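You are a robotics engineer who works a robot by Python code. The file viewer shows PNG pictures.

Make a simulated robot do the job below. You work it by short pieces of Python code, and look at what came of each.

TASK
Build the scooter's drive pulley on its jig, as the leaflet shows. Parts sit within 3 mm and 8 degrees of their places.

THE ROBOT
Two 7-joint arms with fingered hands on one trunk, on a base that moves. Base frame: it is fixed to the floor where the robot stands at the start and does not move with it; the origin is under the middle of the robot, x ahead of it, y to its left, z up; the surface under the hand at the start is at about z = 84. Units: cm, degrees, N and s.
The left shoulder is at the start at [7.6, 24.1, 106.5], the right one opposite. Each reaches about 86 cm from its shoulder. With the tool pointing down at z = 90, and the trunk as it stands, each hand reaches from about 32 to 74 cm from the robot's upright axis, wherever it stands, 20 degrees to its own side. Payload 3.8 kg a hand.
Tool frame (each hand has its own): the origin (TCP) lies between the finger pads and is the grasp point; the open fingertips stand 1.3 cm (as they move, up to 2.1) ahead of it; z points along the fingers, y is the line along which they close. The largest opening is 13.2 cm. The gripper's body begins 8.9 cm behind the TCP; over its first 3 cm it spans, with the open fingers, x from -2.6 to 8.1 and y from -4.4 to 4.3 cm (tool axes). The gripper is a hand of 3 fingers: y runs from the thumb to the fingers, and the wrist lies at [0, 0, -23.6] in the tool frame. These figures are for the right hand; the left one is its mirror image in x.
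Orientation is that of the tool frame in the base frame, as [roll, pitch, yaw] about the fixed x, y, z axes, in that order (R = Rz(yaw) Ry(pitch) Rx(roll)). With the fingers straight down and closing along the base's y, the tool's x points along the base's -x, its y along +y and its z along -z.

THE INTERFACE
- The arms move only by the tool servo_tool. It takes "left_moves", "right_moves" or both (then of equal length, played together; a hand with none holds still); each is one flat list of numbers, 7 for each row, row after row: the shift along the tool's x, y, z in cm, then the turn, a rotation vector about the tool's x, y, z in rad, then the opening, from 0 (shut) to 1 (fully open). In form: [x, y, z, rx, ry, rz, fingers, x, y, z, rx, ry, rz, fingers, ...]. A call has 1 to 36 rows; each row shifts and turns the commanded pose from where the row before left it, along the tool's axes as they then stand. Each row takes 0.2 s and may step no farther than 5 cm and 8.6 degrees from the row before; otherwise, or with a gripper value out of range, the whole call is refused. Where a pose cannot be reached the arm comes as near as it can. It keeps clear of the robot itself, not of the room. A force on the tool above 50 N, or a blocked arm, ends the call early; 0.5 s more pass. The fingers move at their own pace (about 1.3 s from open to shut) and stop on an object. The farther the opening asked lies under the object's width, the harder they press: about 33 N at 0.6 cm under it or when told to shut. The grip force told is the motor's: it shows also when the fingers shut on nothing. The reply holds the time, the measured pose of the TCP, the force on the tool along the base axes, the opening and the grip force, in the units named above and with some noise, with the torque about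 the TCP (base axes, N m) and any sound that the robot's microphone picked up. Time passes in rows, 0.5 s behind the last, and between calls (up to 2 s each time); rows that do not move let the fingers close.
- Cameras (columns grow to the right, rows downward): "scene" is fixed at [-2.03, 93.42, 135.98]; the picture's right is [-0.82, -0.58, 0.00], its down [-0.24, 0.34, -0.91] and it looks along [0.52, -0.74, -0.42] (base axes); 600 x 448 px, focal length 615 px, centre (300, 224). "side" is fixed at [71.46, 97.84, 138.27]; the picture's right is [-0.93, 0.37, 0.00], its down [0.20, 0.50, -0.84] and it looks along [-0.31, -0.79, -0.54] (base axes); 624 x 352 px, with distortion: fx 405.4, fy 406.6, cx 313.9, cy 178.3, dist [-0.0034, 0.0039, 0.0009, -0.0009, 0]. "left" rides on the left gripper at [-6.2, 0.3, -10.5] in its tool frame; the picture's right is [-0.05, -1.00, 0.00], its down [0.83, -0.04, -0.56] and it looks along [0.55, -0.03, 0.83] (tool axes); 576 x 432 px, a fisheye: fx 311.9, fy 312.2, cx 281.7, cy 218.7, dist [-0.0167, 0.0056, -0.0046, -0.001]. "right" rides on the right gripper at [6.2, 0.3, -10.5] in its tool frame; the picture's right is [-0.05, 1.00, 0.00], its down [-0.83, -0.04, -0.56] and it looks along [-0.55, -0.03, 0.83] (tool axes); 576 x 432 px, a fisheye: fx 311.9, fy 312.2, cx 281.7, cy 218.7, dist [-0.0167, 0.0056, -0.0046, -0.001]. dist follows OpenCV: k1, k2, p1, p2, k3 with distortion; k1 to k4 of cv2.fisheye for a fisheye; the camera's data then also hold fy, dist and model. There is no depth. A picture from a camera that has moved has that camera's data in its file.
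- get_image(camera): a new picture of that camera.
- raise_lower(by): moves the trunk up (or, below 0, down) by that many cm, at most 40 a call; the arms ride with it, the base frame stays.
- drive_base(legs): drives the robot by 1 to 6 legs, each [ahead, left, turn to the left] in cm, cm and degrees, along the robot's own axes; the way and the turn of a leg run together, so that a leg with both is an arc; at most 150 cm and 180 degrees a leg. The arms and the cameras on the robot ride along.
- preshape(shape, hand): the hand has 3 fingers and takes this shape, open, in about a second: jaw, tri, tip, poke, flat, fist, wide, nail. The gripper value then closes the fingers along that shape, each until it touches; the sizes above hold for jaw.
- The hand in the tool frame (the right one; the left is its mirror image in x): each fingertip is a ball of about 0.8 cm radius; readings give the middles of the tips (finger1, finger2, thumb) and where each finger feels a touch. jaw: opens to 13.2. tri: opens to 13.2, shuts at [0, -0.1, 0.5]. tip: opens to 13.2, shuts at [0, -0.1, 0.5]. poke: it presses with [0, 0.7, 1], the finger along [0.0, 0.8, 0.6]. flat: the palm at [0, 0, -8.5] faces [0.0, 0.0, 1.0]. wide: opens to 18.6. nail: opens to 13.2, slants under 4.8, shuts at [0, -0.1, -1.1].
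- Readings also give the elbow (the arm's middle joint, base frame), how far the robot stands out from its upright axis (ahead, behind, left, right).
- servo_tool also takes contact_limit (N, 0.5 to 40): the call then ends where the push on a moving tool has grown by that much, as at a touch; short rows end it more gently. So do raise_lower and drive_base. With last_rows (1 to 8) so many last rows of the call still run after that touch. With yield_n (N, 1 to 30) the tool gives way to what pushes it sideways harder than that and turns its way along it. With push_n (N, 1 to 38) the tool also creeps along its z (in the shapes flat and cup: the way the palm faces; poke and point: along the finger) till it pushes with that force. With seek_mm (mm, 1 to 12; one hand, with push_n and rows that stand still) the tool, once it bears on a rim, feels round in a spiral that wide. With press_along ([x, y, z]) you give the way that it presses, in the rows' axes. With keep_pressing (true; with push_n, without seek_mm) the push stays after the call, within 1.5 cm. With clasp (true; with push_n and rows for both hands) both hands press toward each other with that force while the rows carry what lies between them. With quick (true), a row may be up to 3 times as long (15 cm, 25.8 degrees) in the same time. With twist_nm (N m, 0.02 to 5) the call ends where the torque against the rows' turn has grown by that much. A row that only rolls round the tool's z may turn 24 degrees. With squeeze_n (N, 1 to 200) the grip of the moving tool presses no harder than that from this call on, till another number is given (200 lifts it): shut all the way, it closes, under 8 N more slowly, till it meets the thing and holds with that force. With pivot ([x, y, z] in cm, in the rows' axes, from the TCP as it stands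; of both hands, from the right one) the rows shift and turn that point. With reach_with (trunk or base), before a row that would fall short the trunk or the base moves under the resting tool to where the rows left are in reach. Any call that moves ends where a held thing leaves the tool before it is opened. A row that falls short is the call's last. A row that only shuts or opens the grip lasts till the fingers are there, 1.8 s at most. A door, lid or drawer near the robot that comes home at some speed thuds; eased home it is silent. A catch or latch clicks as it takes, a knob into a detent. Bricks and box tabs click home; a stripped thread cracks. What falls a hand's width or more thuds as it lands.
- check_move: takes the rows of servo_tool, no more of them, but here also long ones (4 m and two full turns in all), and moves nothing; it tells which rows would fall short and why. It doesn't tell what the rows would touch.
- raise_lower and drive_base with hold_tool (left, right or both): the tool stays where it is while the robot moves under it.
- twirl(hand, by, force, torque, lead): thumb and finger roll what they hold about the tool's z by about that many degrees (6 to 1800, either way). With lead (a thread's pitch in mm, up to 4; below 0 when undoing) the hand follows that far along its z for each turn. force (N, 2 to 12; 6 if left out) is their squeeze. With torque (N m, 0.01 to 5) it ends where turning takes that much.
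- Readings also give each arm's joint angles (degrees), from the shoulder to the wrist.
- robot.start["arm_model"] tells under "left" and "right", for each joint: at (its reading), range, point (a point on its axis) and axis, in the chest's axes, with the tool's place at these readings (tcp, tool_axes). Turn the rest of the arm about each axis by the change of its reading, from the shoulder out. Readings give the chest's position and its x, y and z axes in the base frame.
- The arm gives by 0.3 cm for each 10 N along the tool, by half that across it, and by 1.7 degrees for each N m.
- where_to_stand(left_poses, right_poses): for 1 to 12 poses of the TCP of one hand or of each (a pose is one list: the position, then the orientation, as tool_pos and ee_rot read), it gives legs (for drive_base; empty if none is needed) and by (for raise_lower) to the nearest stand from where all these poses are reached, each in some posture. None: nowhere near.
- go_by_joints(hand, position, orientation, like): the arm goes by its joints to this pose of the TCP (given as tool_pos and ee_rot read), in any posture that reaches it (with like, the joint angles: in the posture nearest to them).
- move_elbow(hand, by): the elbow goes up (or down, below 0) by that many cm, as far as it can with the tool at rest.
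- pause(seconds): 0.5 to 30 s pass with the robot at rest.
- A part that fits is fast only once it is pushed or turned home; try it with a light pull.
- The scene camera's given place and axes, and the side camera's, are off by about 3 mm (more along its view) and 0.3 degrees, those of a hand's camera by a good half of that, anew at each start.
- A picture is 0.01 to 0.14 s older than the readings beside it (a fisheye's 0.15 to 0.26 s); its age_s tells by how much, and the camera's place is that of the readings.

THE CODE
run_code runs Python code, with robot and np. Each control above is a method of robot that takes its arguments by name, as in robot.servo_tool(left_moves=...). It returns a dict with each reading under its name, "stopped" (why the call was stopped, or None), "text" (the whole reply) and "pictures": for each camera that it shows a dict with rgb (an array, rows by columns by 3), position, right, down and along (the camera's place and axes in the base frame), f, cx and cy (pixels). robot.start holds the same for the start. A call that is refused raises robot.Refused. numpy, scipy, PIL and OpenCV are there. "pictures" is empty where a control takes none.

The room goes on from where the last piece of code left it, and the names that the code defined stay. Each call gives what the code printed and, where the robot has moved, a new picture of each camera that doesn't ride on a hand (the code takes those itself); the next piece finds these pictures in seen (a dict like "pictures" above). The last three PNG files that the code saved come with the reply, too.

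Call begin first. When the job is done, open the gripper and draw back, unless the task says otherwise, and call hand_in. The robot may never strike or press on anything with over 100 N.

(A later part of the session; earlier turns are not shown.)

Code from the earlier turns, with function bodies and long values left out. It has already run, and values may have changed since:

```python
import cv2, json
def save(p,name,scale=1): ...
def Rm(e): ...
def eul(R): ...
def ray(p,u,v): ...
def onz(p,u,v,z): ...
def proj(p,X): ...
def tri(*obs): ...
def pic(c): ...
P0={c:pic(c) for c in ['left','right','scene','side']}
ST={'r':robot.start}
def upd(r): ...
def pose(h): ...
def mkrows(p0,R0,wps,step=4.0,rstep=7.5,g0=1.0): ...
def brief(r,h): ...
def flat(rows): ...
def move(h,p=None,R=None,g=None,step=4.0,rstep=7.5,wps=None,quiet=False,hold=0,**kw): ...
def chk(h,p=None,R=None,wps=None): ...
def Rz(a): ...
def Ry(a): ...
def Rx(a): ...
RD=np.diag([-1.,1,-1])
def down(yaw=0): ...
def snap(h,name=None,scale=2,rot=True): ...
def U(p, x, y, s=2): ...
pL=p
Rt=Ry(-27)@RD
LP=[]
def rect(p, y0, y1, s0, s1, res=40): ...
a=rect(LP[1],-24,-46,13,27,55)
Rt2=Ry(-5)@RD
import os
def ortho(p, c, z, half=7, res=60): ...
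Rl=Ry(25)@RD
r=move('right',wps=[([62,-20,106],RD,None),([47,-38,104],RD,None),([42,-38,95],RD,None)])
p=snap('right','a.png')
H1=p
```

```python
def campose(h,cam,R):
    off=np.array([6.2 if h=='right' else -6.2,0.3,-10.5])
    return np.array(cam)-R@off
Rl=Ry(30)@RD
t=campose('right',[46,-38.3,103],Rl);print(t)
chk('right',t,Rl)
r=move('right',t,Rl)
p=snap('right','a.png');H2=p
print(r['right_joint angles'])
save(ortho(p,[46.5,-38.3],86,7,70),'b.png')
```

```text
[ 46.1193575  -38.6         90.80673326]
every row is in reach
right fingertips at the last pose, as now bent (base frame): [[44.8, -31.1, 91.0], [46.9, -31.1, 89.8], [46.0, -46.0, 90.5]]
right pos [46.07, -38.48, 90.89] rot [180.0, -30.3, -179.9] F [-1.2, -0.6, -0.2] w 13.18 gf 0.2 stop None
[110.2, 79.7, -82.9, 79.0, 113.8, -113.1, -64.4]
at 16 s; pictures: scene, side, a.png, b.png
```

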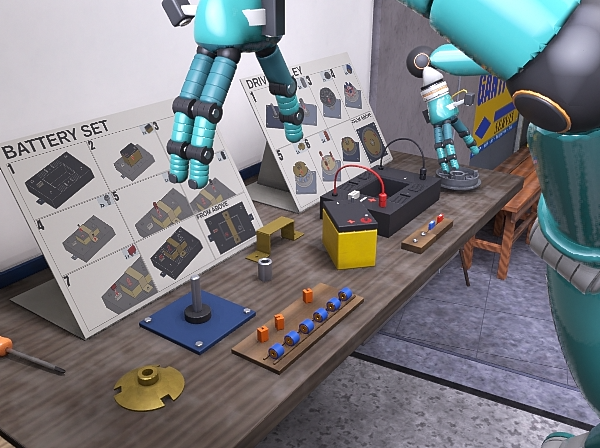

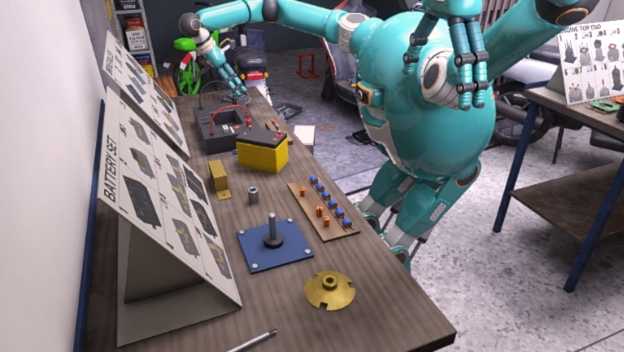

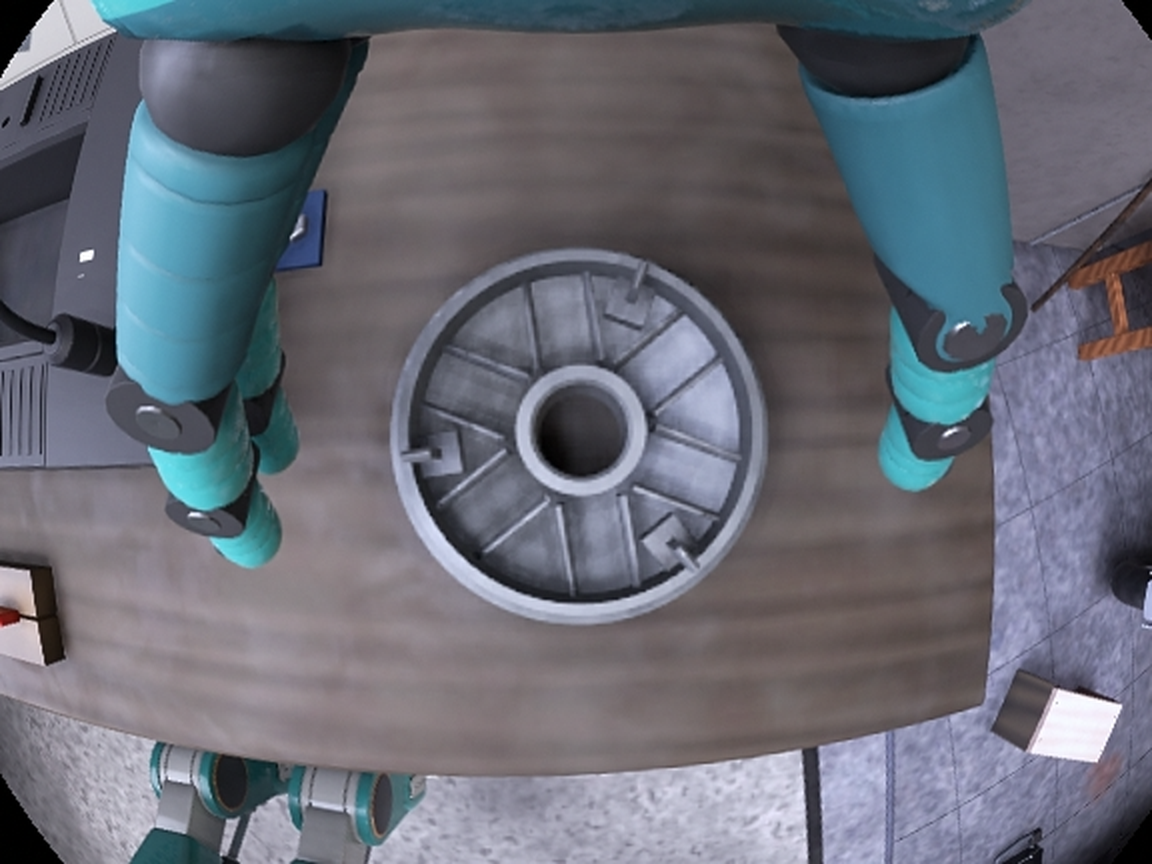

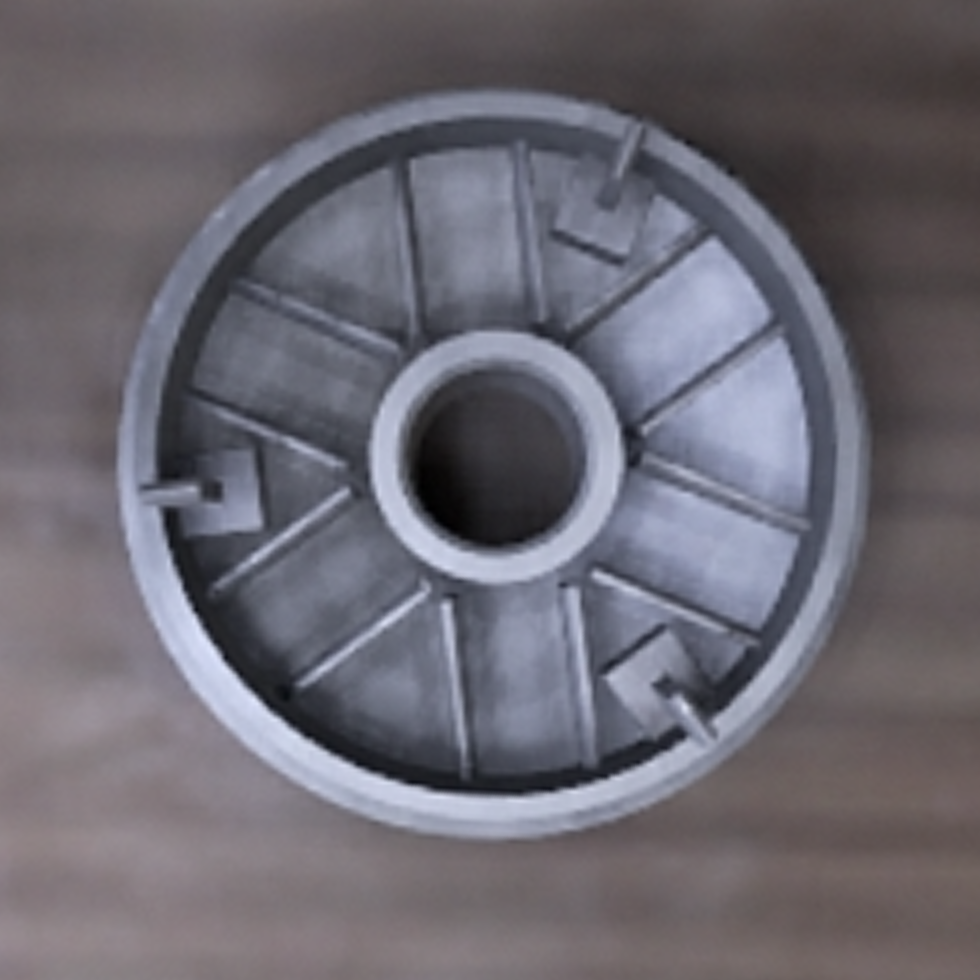

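```python
r=move('right',wps=[([45,-38.6,96],Ry(15)@RD,None),([41,-39,94],Ry(-20)@RD,None)])
H3=snap('right','a.png')
r=move('right',[39,-39,90],Ry(-38)@RD)
H4=snap('right','b.png')
def crop(p,X,half=110,s=5,rot=True):
    u,v=proj(p,X)[0]; u=int(round(u));v=int(round(v))
    a=cv2.copyMakeBorder(p['rgb'],half,half,half,half,cv2.BORDER_CONSTANT)[v:v+2*half,u:u+2*half]
    a=cv2.resize(a,None,fx=s,fy=s,interpolation=cv2.INTER_CUBIC)
    return np.ascontiguousarray(a[::-1,::-1] if rot else a)
save(crop(H4,[46.5,-38.3,85]),'c.png')
```

```text
right pos [41.03, -38.95, 93.85] rot [180.0, 20.2, -180.0] F [-0.4, -0.1, -0.8] w 13.18 gf 0.0 stop None
right pos [39.85, -39.07, 91.57] rot [180.0, 31.3, -179.5] F [1.0, -0.4, 0.4] w 13.18 gf 0.1 stop None
at 20 s; pictures: scene, side, a.png, b.png, c.png
```

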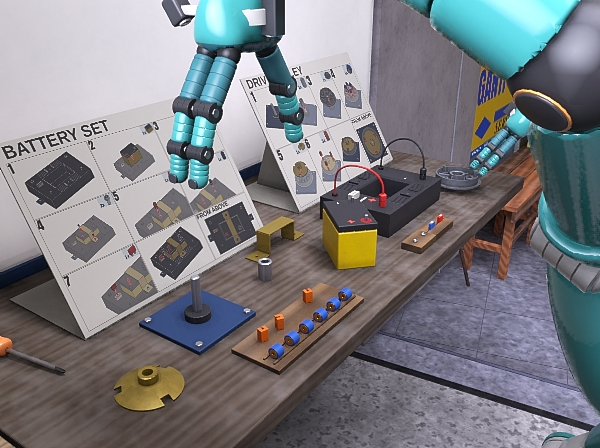

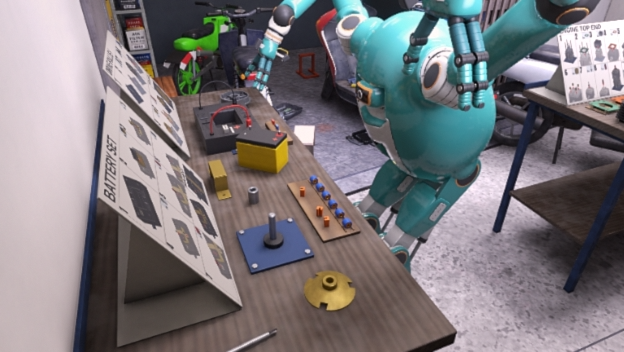

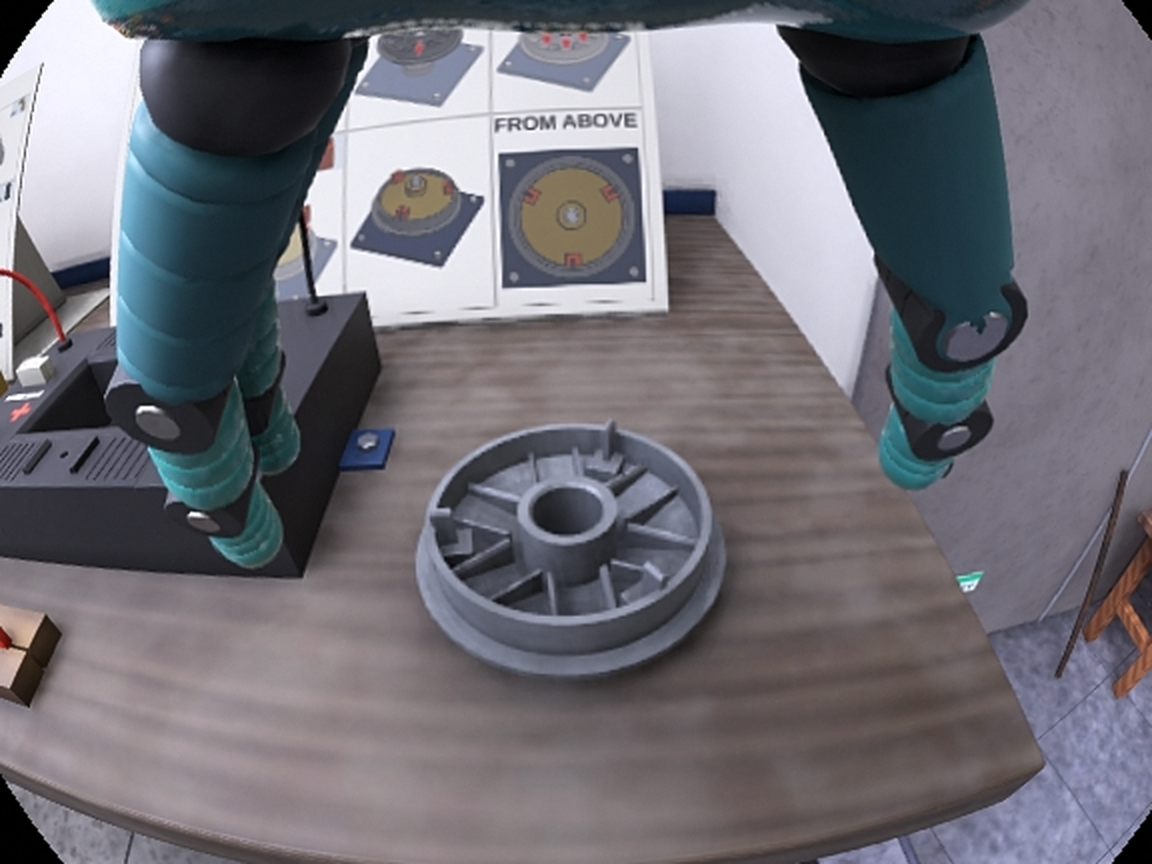

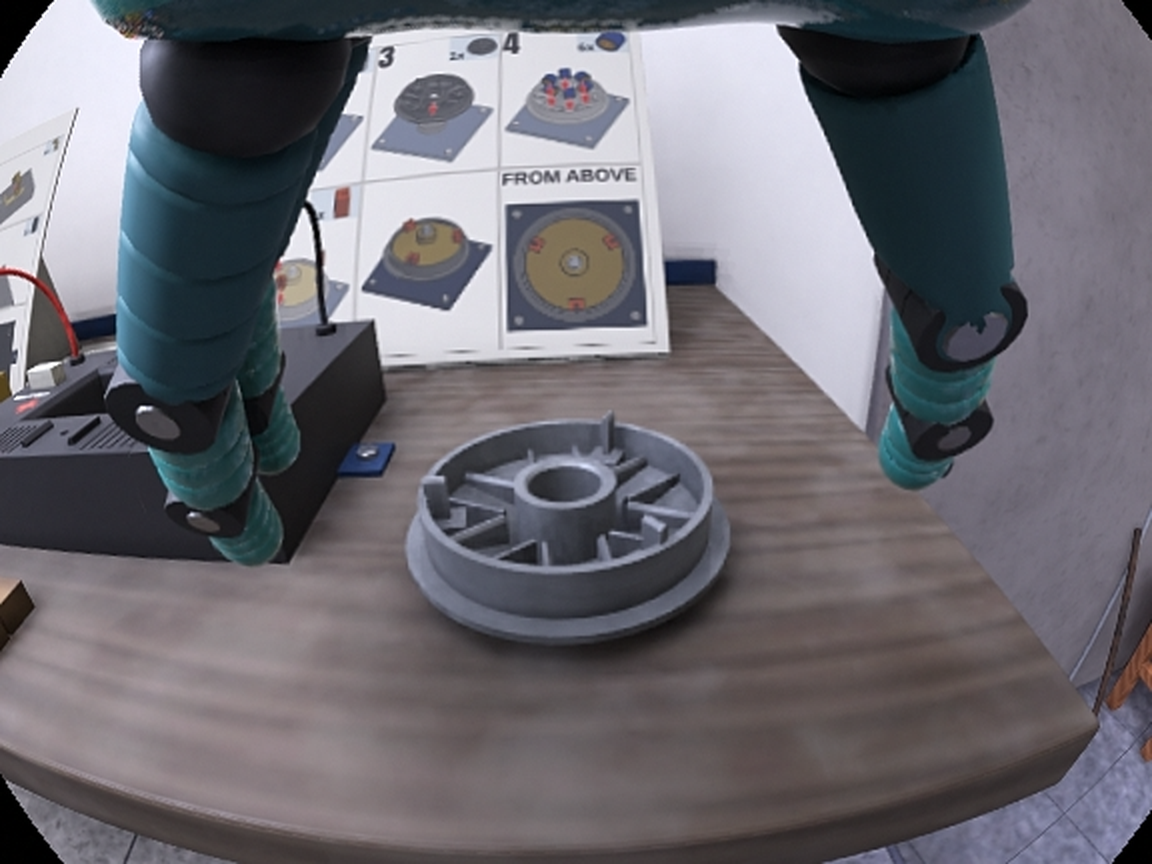

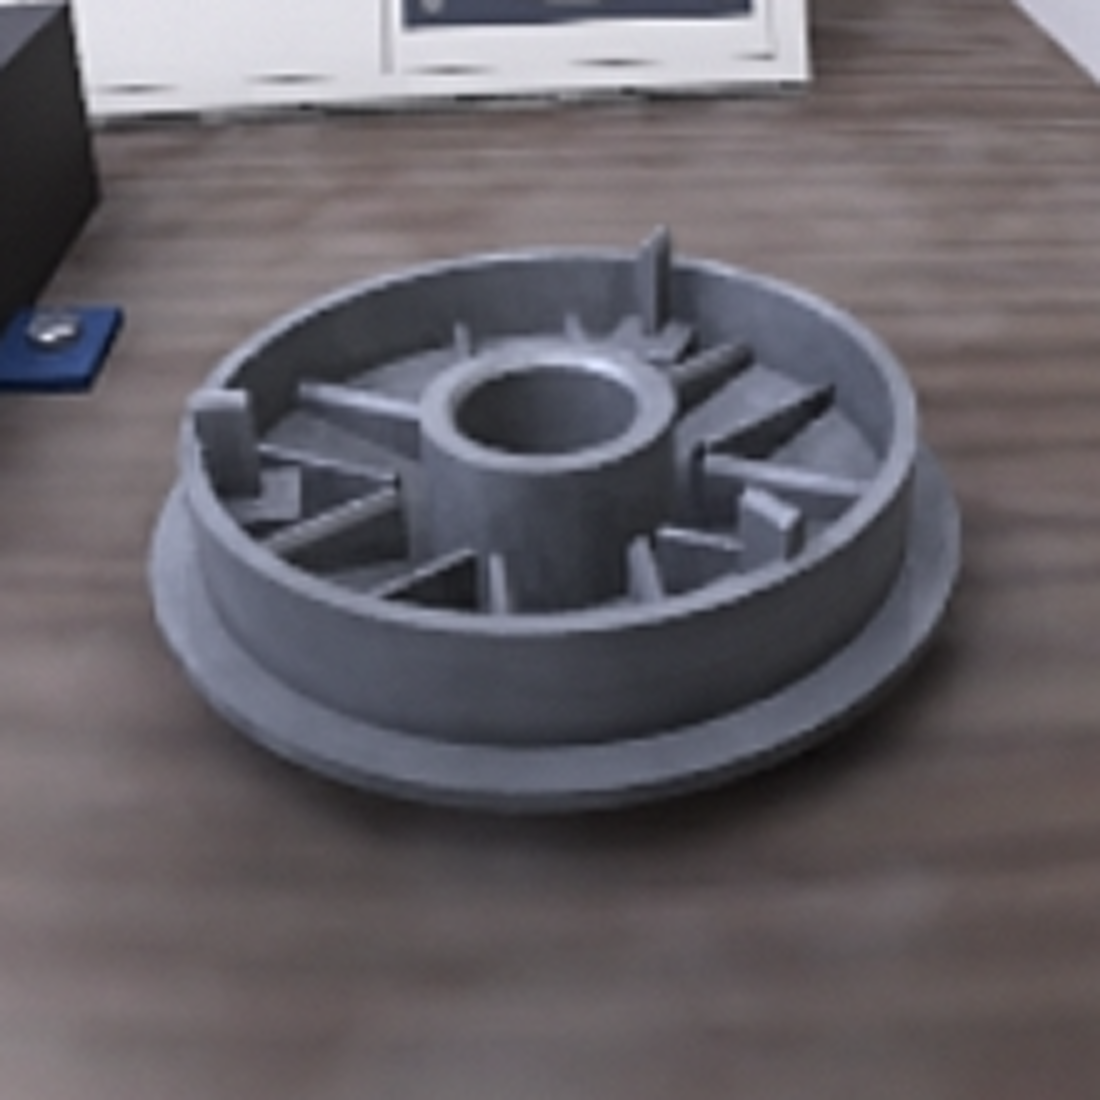

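```python
print(r['text'][:600])
r=move('right',[42,-38.5,102],RD)
from scipy.optimize import least_squares
def fitcirc(obs,x0,fixz=None,fixr=None):
    def res(x):
        z=x[2] if fixz is None else fixz; rr=x[3] if fixr is None else fixr
        out=[]
        t=np.linspace(0,2*np.pi,721)
        C=np.stack([x[0]+rr*np.cos(t),x[1]+rr*np.sin(t),np.full_like(t,z)],1)
        for p,u,v in obs:
            uv=proj(p,C); d=np.hypot(*(uv-[u,v]).T); i=int(np.argmin(d[:-1]))
            tg=uv[i+1]-uv[i]; tg/=np.linalg.norm(tg)
            out.append((u-uv[i,0])*tg[1]-(v-uv[i,1])*tg[0])
        return out+[1e-4*(x[2]-x0[2]),1e-4*(x[3]-x0[3])]
    s=least_squares(res,x0,diff_step=1e-5)
    return s.x.round(2),np.round(s.fun[:-2],1)
def Us(p,pts,s=2): return [U(p,x,y,s) for x,y in pts]
hub=Us(H1,[(540,456),(637,456),(588,416),(588,497)])+Us(H2,[(516,430),(647,430),(581,365),(581,495)])+Us(H3,[(518,511),(617,511),(567,477),(567,545)])+Us(H4,[(514,486),(617,486),(565,457),(565,512)])
print('hub',fitcirc(hub,[46.5,-38.3,86,1.7]))
rim=Us(H1,[(453,465),(728,465),(590,347),(590,590)])+Us(H2,[(397,435),(762,435),(580,252),(580,617)])+Us(H3,[(428,520),(713,520),(570,423),(570,626)])+Us(H4,[(419,497),(713,495),(566,420),(566,574)])
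print('rim',fitcirc(rim,[46.5,-38.3,86,5]))
fl=Us(H1,[(440,495),(738,495),(590,624)])+Us(H2,[(390,437),(769,437),(580,626)])+Us(H3,[(415,560),(726,560),(570,673)])+Us(H4,[(405,545),(731,540),(566,639)])
print('flange',fitcirc(fl,[46.5,-38.3,84.5,5.8]))
print('ribtop A',tri(U(H1,629,352),U(H2,641,273),U(H3,611,424),U(H4,609,415)))
print('ribtop B',tri(U(H1,465,466),U(H2,418,457),U(H3,441,513),U(H4,434,480)))
print('ribtop C',tri(U(H2,686,560),U(H3,655,572),U(H4,654,522)))
print('pad B corner',tri(U(H1,493,467),U(H2,458,432),U(H3,471,530),U(H4,466,508)))
print('wall inner',tri(U(H1,531,482),U(H2,505,452),U(H3,511,540),U(H4,505,517)))
print('wall outer',tri(U(H1,549,378),U(H2,529,283),U(H3,532,454),U(H4,530,451)))
print('table corner',tri(U(H1,997,717),U(H2,983,707),U(H3,1044,765),U(H4,1099,727)))
print('leaflet corner',tri(U(H1,682,184),U(H3,668,312),U(H4,669,352),U(pL,920,634)))
```

```text
time: 19.2
left_tool_pos: [33.76, 51.67, 118.67]
left_ee_rot: [-180.0, 0.1, -180.0]
left_contact_force: [-0.6, 0.2, -0.1]
left_moment: [0.01, 0.03, 0.0]
left_width: 13.16
left_finger_force: 0.2
left_shape: jaw
left_fingertips: [[-1.25, 7.45, 0.51], [1.22, 7.33, 0.5], [-0.04, -7.56, 0.39]]
left_joint angles: [50.8, 136.7, -10.5, 76.6, -49.9, 113.6, -94.0]
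left_elbow: [7.48, 47.46, 128.89]
right_tool_pos: [39.85, -39.07, 91.57]
right_ee_rot: [180.0, 31.3, -179.5]
right_contact_force: [1.0, -0.4, 0.4]
right_moment: [0.0, -0.03, -0.02]
right_width: 13.18
right_finger_force: 0.1
right_shape: jaw
ri
right pos [42.03, -38.56, 102.0] rot [180.0, -0.3, 179.8] F [-0.3, 0.9, -0.5] w 13.18 gf 0.0 stop None
hub (array([ 46.94, -38.45,  86.98,   1.69]), array([ 0. ,  0.2,  0.5,  1. , -1.4,  0.8,  0.3, -0.4,  1.4, -1. , -0.5,
        1.2,  0.1, -0.6, -0.4, -1.2]))
rim (array([ 46.88, -38.46,  87.07,   4.84]), array([ 1.4,  0.1, -0.7, -0.2, -2.2,  1.7,  0.1, -0.6,  2.2, -1.7, -1.1,
        0.8,  0.2,  0.4,  0.4, -0.8]))
flange (array([ 46.93, -38.45,  85.4 ,   5.57]), array([ 0.3,  0.1,  0.3, -1.2,  0.9, -0.9,  1.3, -1.1,  2.3, -0.2,  0. ,
       -1.7]))
ribtop A (array([ 50.95, -40.2 ,  87.56]), [0.06, 0.1, 0.12, 0.05])
ribtop B (array([ 46.38, -34.26,  87.57]), [0.01, 0.07, 0.11, 0.04])
ribtop C (array([ 43.47, -40.95,  87.59]), [0.07, 0.1, 0.03])
pad B corner (array([ 47.1 , -35.01,  86.04]), [0.08, 0.06, 0.07, 0.05])
wall inner (array([ 46.48, -36.4 ,  86.05]), [0.03, 0.13, 0.16, 0.06])
wall outer (array([ 51.2 , -37.1 ,  86.02]), [0.03, 0.01, 0.1, 0.08])
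table corner (array([ 35.71, -53.48,  84.14]), [0.09, 0.08, 0.09, 0.14])
leaflet corner (array([ 67.18, -45.23,  84.45]), [0.21, 0.06, 0.12, 0.22])
at 21 s; pictures: scene, side
```

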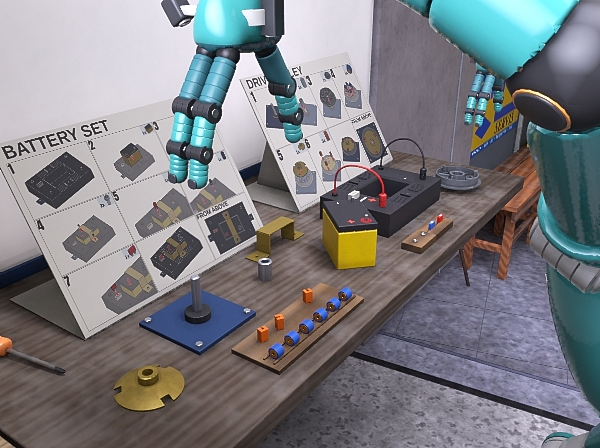

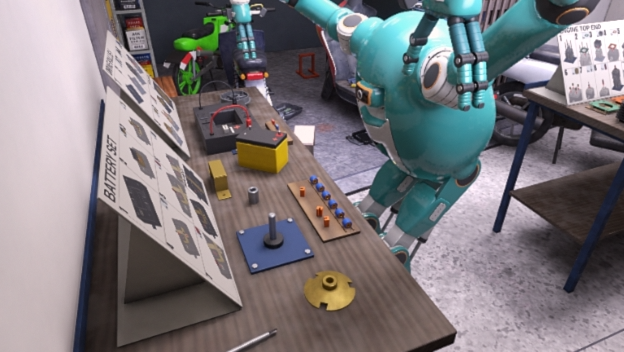

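```python
chk('left',wps=[([45,45,112],RD,None),([54,34,102],RD,None)])
r=move('left',wps=[([45,45,112],RD,None),([54,34,102],RD,None)])
print(r['left_joint angles'],r['left_elbow'])
L1=snap('left','a.png',rot=False)
ps=[];es=[]
for i in range(8):
    q=robot.get_image(camera='left'); ps.append(q['pictures']['left']['position']); es.append(q['pictures']['left']['along'])
print(np.std(ps,0),np.std(es,0)); print(q.keys())
```

```text
every row is in reach
left fingertips at the last pose, as now bent (base frame): [[55.2, 41.4, 101.6], [52.8, 41.4, 101.6], [54.0, 26.5, 101.7]]
left pos [54.02, 33.96, 101.9] rot [179.9, 0.0, -180.0] F [0.5, -0.1, -1.3] w 13.16 gf 0.1 stop None
[-21.0, 144.2, 48.2, 74.4, -50.9, 86.9, -69.9] [25.22, 42.04, 125.3]
[7.10542736e-15 7.10542736e-15 1.42108547e-14] [0.00000000e+00 6.93889390e-18 1.11022302e-16]
dict_keys(['stopped', 'text', 'taken', 'pictures'])
at 24 s; pictures: scene, side, a.png
```

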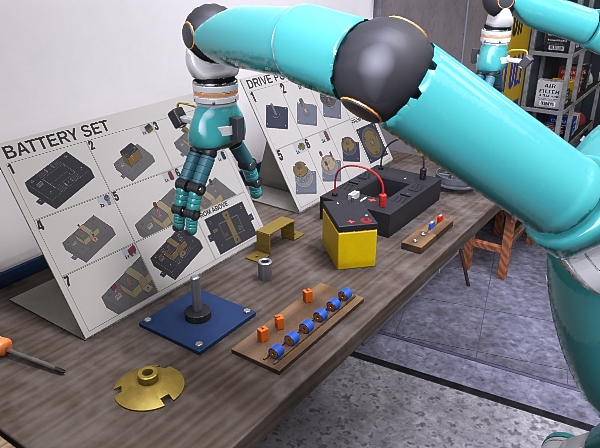

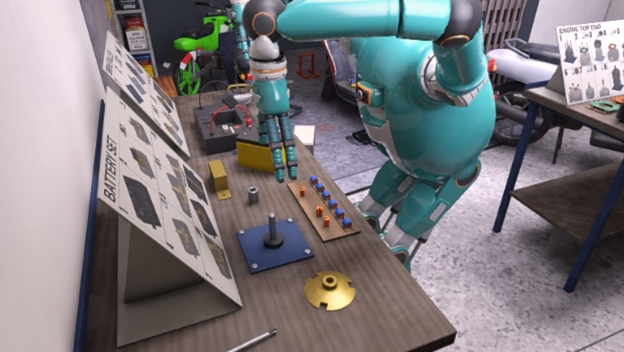

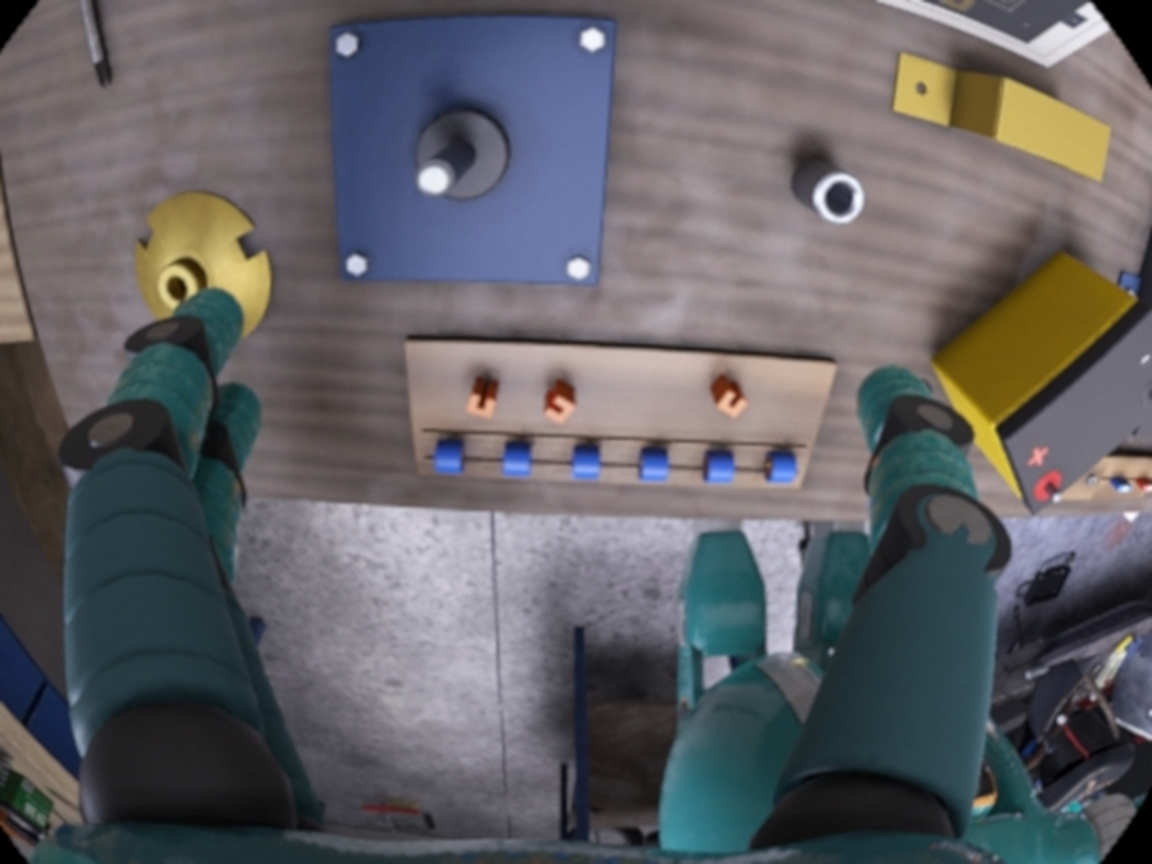

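```python
L=P0['left']
for nm,(u,v) in dict(back1=(485,405),back2=(592,405),left1=(232,407),left2=(178,47)).items():
    print(nm,onz(L,u/1.5,v/1.5,0).round(0))
D=P0['side']
for nm,(u,v) in dict(leg1=(498,231),leg2=(569,290)).items():
    print(nm,onz(D,u,v,0).round(0))
print('back table corner',onz(D,525,93,80).round(0),onz(D,525,93,86).round(0))
print('left bench edge',onz(L1,30/2,342/2,84).round(0),onz(L,3,40,84).round(0),onz(L,140,0,84).round(0))
print('our bench',onz(L,256/1.5,101/1.5,84))
def V(p,x,y,s=2): return (p,(x+0.5)/s-0.5,(y+0.5)/s-0.5)
for nm,(x,y,z) in dict(j1=(346,44,84.9),j2=(592,38,84.9),j3=(356,265,84.9),j4=(578,268,84.9),sp=(839,198,87),post=(434,178,91.5),r1=(449,457,86),r6=(781,467,86)).items():
    print(nm,onz(*V(L1,x,y),z).round(2))
print(ST['r']['stands out'],ST['r']['robot x, y, heading'])
```

```text
back1 [-80.  22.   0.]
back2 [-79. -22.   0.]
left1 [-88. 123.   0.]
left2 [ 46. 122.   0.]
leg1 [-80. -21.   0.]
leg2 [-80.  23.   0.]
back table corner [-65. -16.  80.] [-51.  -4.  86.]
left bench edge [47. 69. 84.] [ 47. 104.  84.] [47. 73. 84.]
our bench [35.62969969 67.96109915 84.        ]
j1 [61.58 43.82 84.9 ]
j2 [61.66 33.26 84.9 ]
j3 [51.05 43.77 84.9 ]
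j4 [51.1  33.26 84.9 ]
sp [56.14 22.26 87.  ]
post [56.36 38.52 91.5 ]
r1 [40.94 39.45 86.  ]
r6 [41.13 21.45 86.  ]
[62.7, 28.0, 49.7, 60.5] [-0.2, -0.09, 0.1]
at 24 s; pictures: none, as the robot has not moved
```

```python
def look(h):
    upd(robot.pause(seconds=0.5)); p=pic(h); p['tcp'],p['R']=pose(h); return p
LV=[]
for t,yaw in [([58,30,96],0),([57,22.3,92],0),([57,38.5,95],0)]:
    r=move('left',wps=[([t[0],t[1],97],down(yaw),None),(t,down(yaw),None)])
    print(r['left_joint angles'])
    LV.append(look('left'))
for i,n in enumerate('abc'): save(LV[i],n+'.png',2)
```

```text
left pos [57.46, 30.65, 97.69] rot [179.9, 0.1, -180.0] F [-0.5, 0.1, -0.2] w 13.16 gf 0.1 stop None
[-54.0, 146.8, 92.5, 68.3, -73.7, 95.4, -61.9]
left pos [57.27, 29.85, 97.64] rot [-179.6, 0.3, -179.9] F [0.1, -0.7, -0.7] w 13.16 gf 0.0 stop None
[-52.5, 146.4, 92.7, 69.7, -73.2, 95.5, -60.5]
left pos [56.92, 38.42, 95.03] rot [179.9, -0.2, -180.0] F [-0.3, -0.2, 0.2] w 13.16 gf 0.3 stop None
[-51.1, 140.6, 80.1, 66.3, -69.1, 89.6, -72.7]
at 28 s; pictures: scene, side, a.png, b.png, c.png
```

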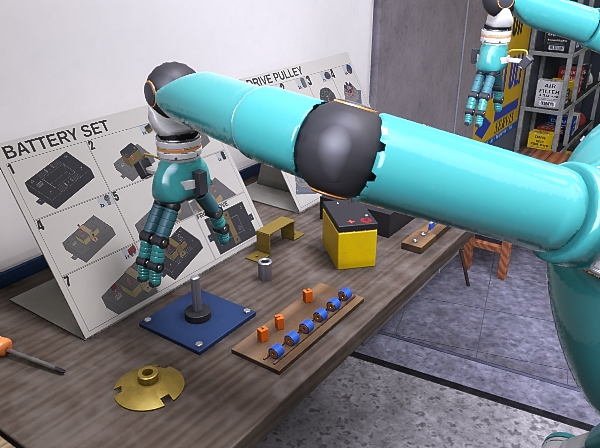

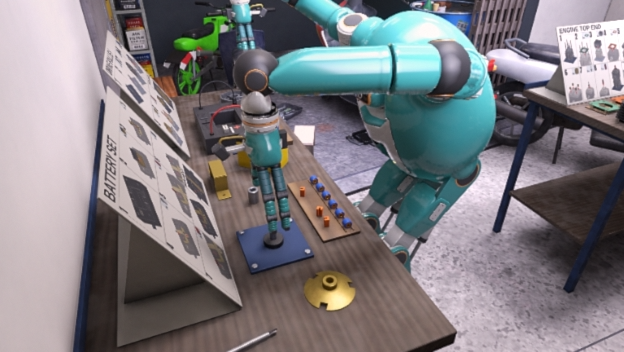

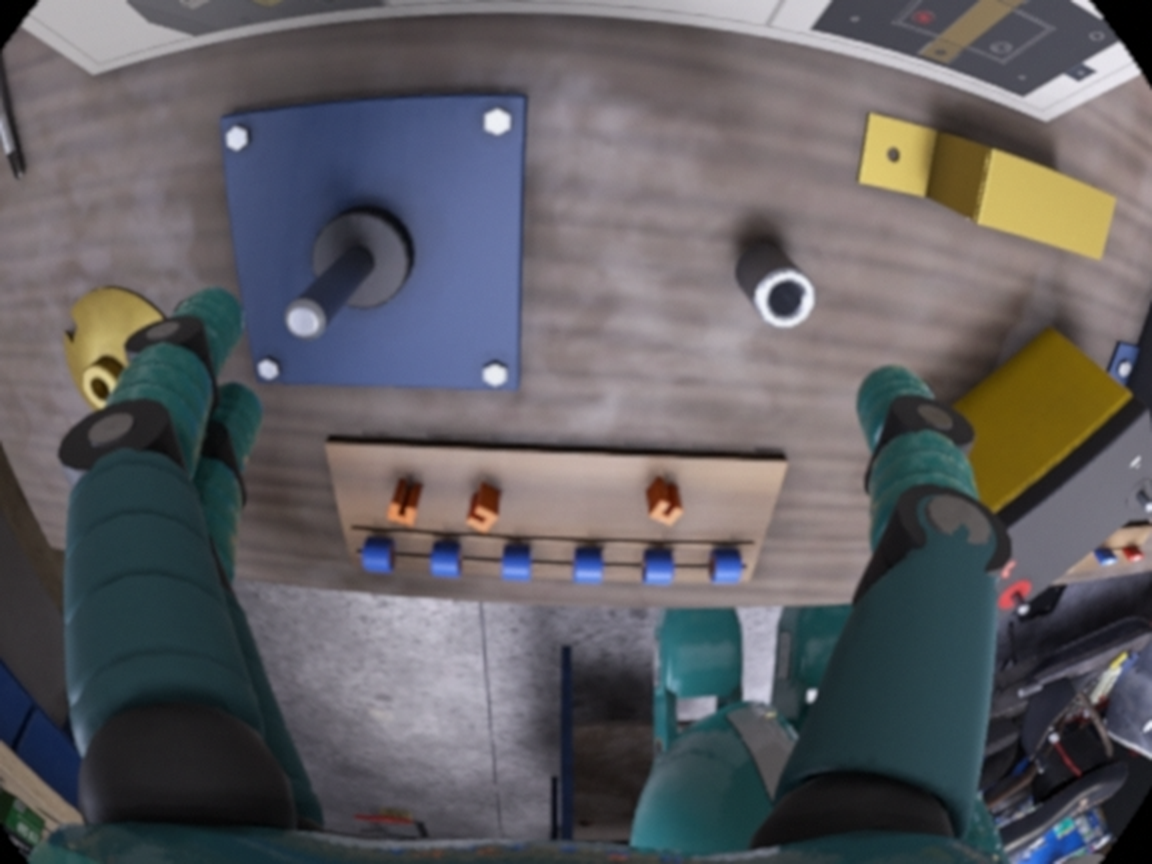

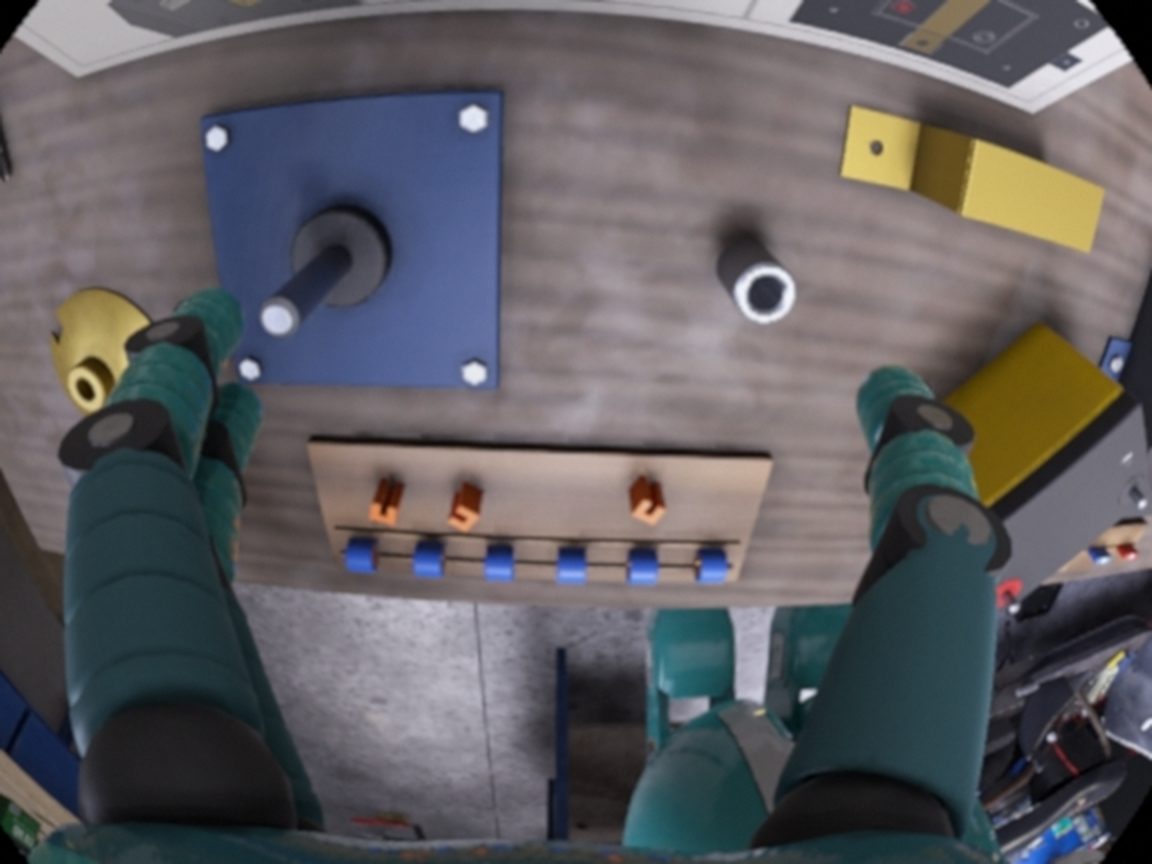

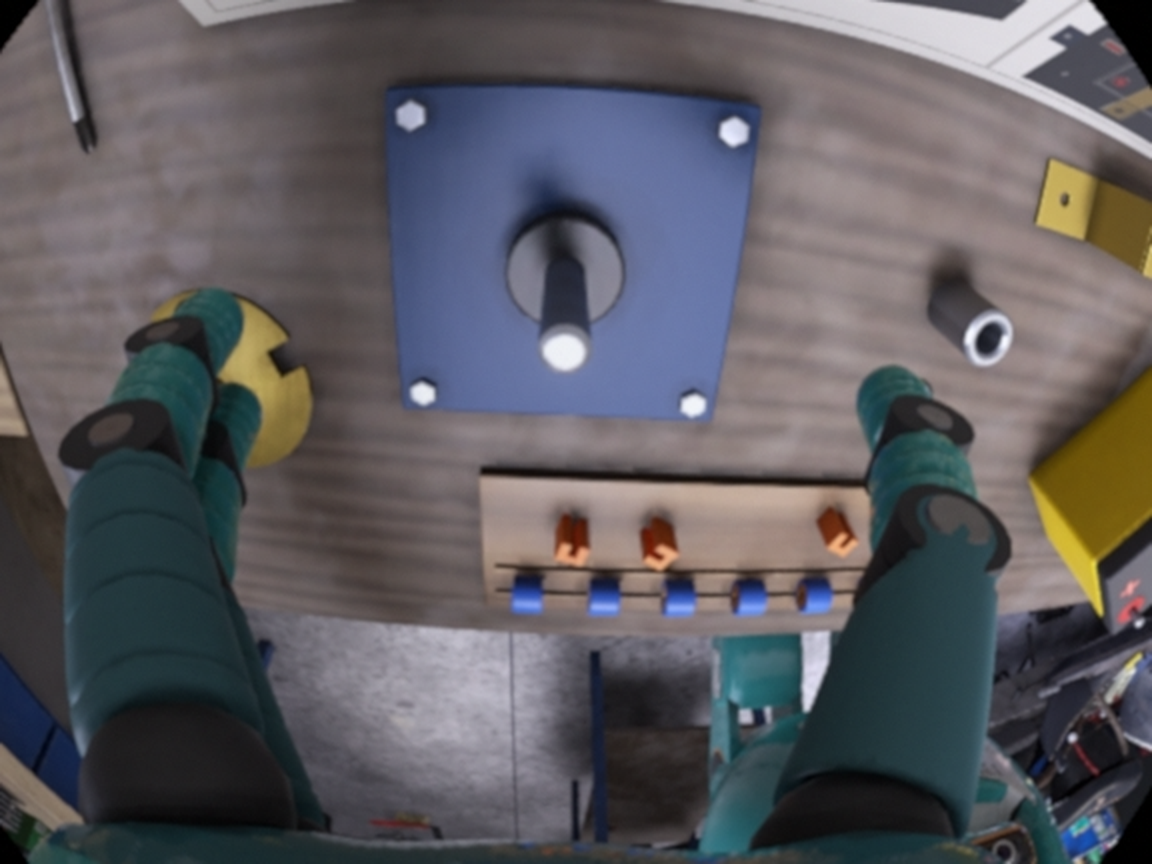

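```python
r=move('left',wps=[([55,42,104],RD,None),([42,45,115],RD,None)])
print(r['left_joint angles'],r['left_elbow'],r['stands out'])
Rk=Rx(50)@down(-90)
print(Rk)
chk('left',[40,55,120],Rk)
for nm,obs in dict(j1=[(L1,346,44),(LV[0],237,138),(LV[1],217,138),(LV[2],411,115)],j2=[(L1,592,38),(LV[0],497,122),(LV[1],473,118),(LV[2],735,131)],j3=[(L1,356,265),(LV[0],268,369),(LV[1],249,369),(LV[2],423,393)],j4=[(L1,578,268),(LV[0],495,374),(LV[1],474,372),(LV[2],693,404)],post=[(L1,434,178),(LV[0],305,319),(LV[1],278,317),(LV[2],565,351)],sp=[(L1,839,198),(LV[0],785,298),(LV[1],765,293),(LV[2],989,339)]).items():
    print(nm,tri(*[V(*o) for o in obs]))
```

```text
left pos [41.71, 44.88, 115.06] rot [-179.9, -0.1, -179.9] F [-0.2, -0.4, 0.3] w 13.16 gf 0.0 stop None
[7.8, 125.4, 45.0, 76.6, -60.4, 115.6, -74.8] [16.05, 49.37, 124.84] [50.5, 28.0, 56.7, 60.5]
[[-2.22044605e-16  1.00000000e+00  0.00000000e+00]
 [ 6.42787610e-01  1.42727521e-16  7.66044443e-01]
 [ 7.66044443e-01  1.70096036e-16 -6.42787610e-01]]
every row is in reach
left fingertips at the last pose, as now bent (base frame): [[47.6, 54.7, 118.8], [47.6, 56.2, 120.7], [32.7, 55.4, 119.8]]
j1 (array([61.55, 43.73, 84.76]), [0.13, 0.04, 0.04, 0.07])
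j2 (array([61.63, 33.14, 85.26]), [0.14, 0.03, 0.08, 0.06])
j3 (array([51.05, 43.63, 84.92]), [0.12, 0.06, 0.03, 0.08])
j4 (array([51.17, 33.12, 85.06]), [0.15, 0.05, 0.06, 0.08])
post (array([56.36, 38.37, 91.6 ]), [0.13, 0.06, 0.05, 0.1])
sp (array([56.28, 22.37, 87.51]), [0.14, 0.06, 0.08, 0.07])
at 31 s; pictures: scene, side
```

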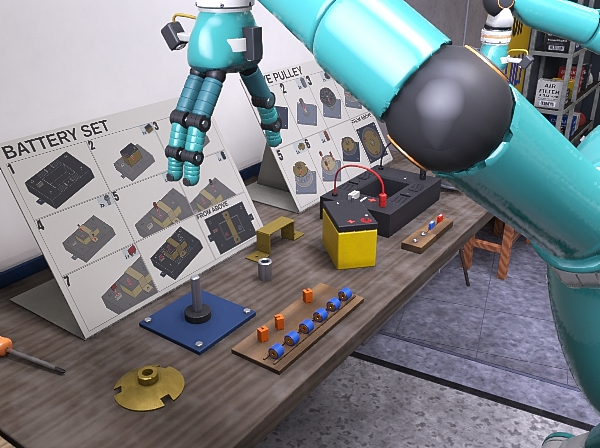

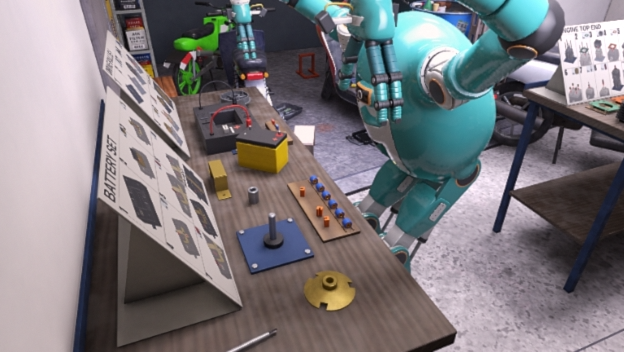

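```python
r=move('left',[40,55,120],Rk)
print(r['left_joint angles'],r['left_elbow'],r['stands out'])
LK=look('left'); save(LK,'a.png',2)
```

```text
left pos [40.08, 55.04, 120.03] rot [179.7, -50.0, 89.9] F [0.7, 0.1, -0.1] w 13.16 gf 0.1 stop None
[30.0, 135.7, 14.1, 96.4, -93.9, 112.1, -170.8] [12.35, 46.83, 129.33] [48.5, 28.0, 57.3, 60.5]
at 34 s; pictures: scene, side, a.png
```

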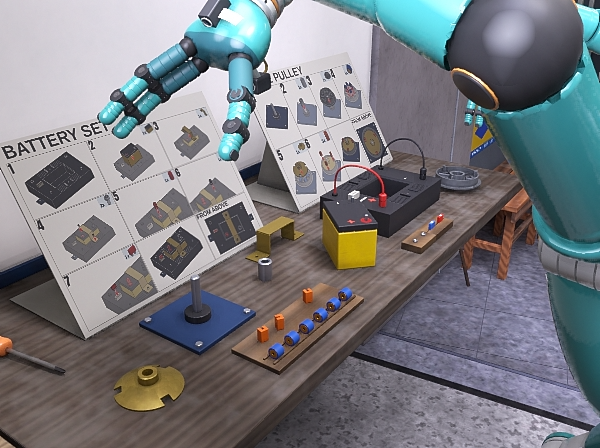

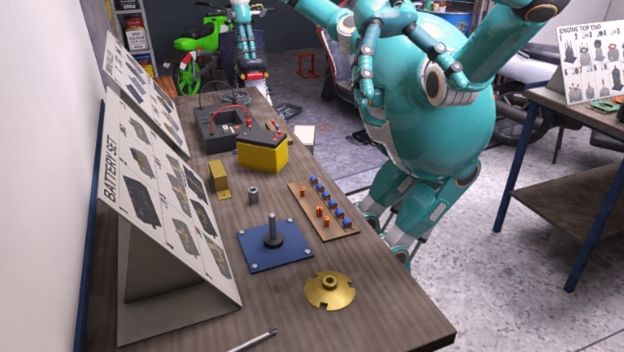

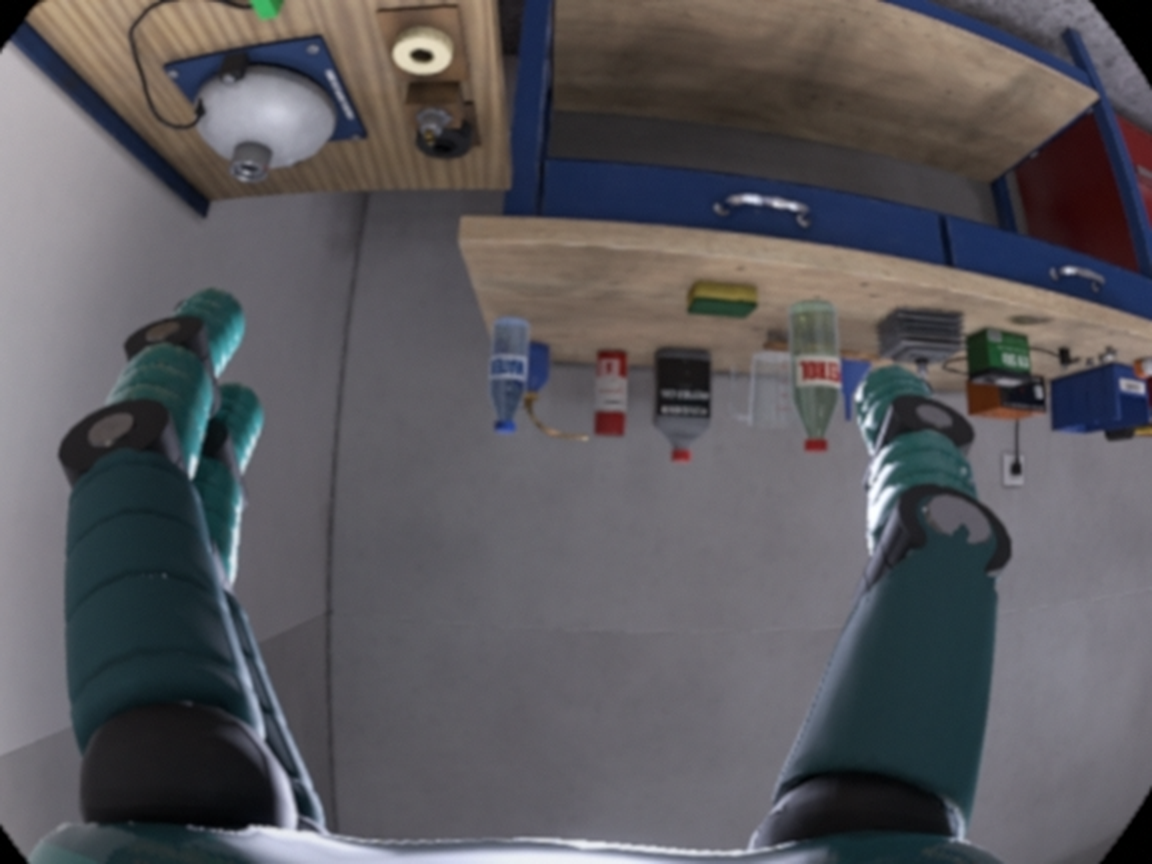

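```python
r=move('left',[36,47,118],RD)
r=move('right',[42,-25,110],RD)
print(r['stands out'])
r=upd(robot.drive_base(legs=[[0,48,0]]))
print(r['text'])
```

```text
left pos [36.1, 46.95, 118.02] rot [179.8, -0.1, -179.9] F [-0.2, -0.7, 0.4] w 13.16 gf 0.1 stop None
right pos [42.03, -24.81, 110.12] rot [-180.0, 0.2, -179.9] F [-0.9, 0.1, -0.2] w 13.18 gf 0.0 stop None
[46.9, 28.0, 55.4, 54.0]
time: 43.6
left_tool_pos: [36.0, 95.54, 117.87]
left_ee_rot: [179.7, -0.2, -180.0]
left_contact_force: [-0.7, 0.7, 0.0]
left_moment: [-0.01, 0.0, -0.01]
left_width: 13.16
left_finger_force: 0.1
left_shape: jaw
left_fingertips: [[-1.25, 7.45, 0.51], [1.22, 7.33, 0.5], [-0.04, -7.56, 0.39]]
left_joint angles: [44.2, 135.5, 0.2, 81.0, -48.1, 112.2, -84.6]
left_elbow: [9.13, 95.74, 128.6]
right_tool_pos: [41.99, 23.81, 109.94]
right_ee_rot: [179.9, 0.3, -179.5]
right_contact_force: [-0.1, 0.6, 0.3]
right_moment: [0.02, -0.05, 0.03]
right_width: 13.18
right_finger_force: 0.0
right_shape: jaw
right_fingertips: [[1.31, 7.43, 0.56], [-1.1, 7.38, 0.51], [0.03, -7.52, 0.36]]
right_joint angles: [130.8, 83.5, -62.6, 107.0, 120.1, -113.0, -28.8]
right_elbow: [26.93, 1.48, 120.82]
trunk travel left (down, up): [-37.3, 10.8]
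robot x, y, heading: [-0.39, 48.04, 0.1]
stands out: [46.9, 28.0, 55.3, 54.1]
chest position: [4.07, 48.53, 107.26]
chest axes: [[0.8916, 0.0028, -0.4528], [-0.003, 1.0, 0.0002], [0.4528, 0.0012, 0.8916]]
at 44 s; pictures: scene, side
```

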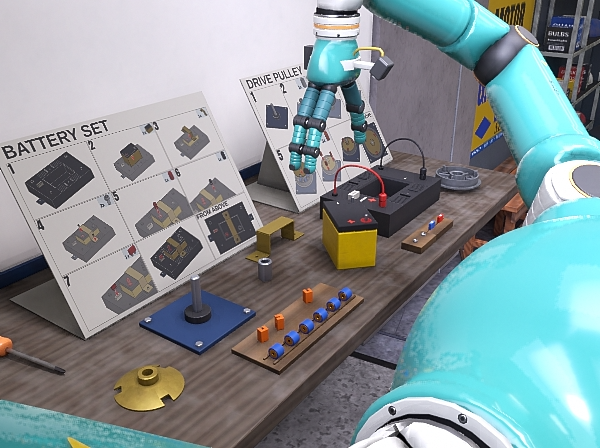

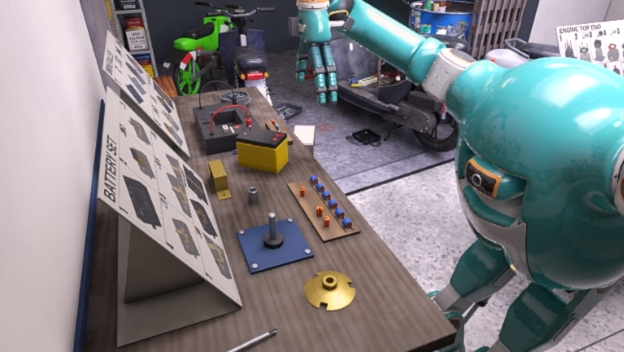

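```python
r=move('right',wps=[([50,34,104],RD,None),([54,36,97],RD,None)])
print(r['right_joint angles'],r['right_elbow'])
RV=[look('right')]
save(RV[0]['rgb'][::-1,::-1].copy(),'a.png',2)
for s in (1,-1):
    chk('right',wps=[([56.3,38.4,90],down(s*a),None) for a in (0,45,90,135,180)])
```

```text
right pos [54.07, 35.89, 97.23] rot [-180.0, 0.1, -179.9] F [0.6, 0.3, 0.0] w 13.18 gf 0.0 stop None
[125.0, 58.3, -75.8, 89.7, 105.0, -96.6, -29.4] [37.0, 12.19, 116.75]
right hand would fall short: row 5 (row 5: joint 7 at its end (1 is at the shoulder); short by 0.1 cm and 37.0 degrees; another posture of the arm reaches the last pose; with reach_with the robot looks for a place from which the rows are in reach)
right fingertips at the last pose, as now bent (base frame): [[57.5, 31.0, 89.4], [55.1, 31.0, 89.4], [56.3, 45.9, 89.5]]
every row is in reach
right fingertips at the last pose, as now bent (base frame): [[57.5, 31.0, 89.4], [55.1, 31.0, 89.4], [56.3, 45.9, 89.5]]
at 46 s; pictures: scene, side, a.png
```

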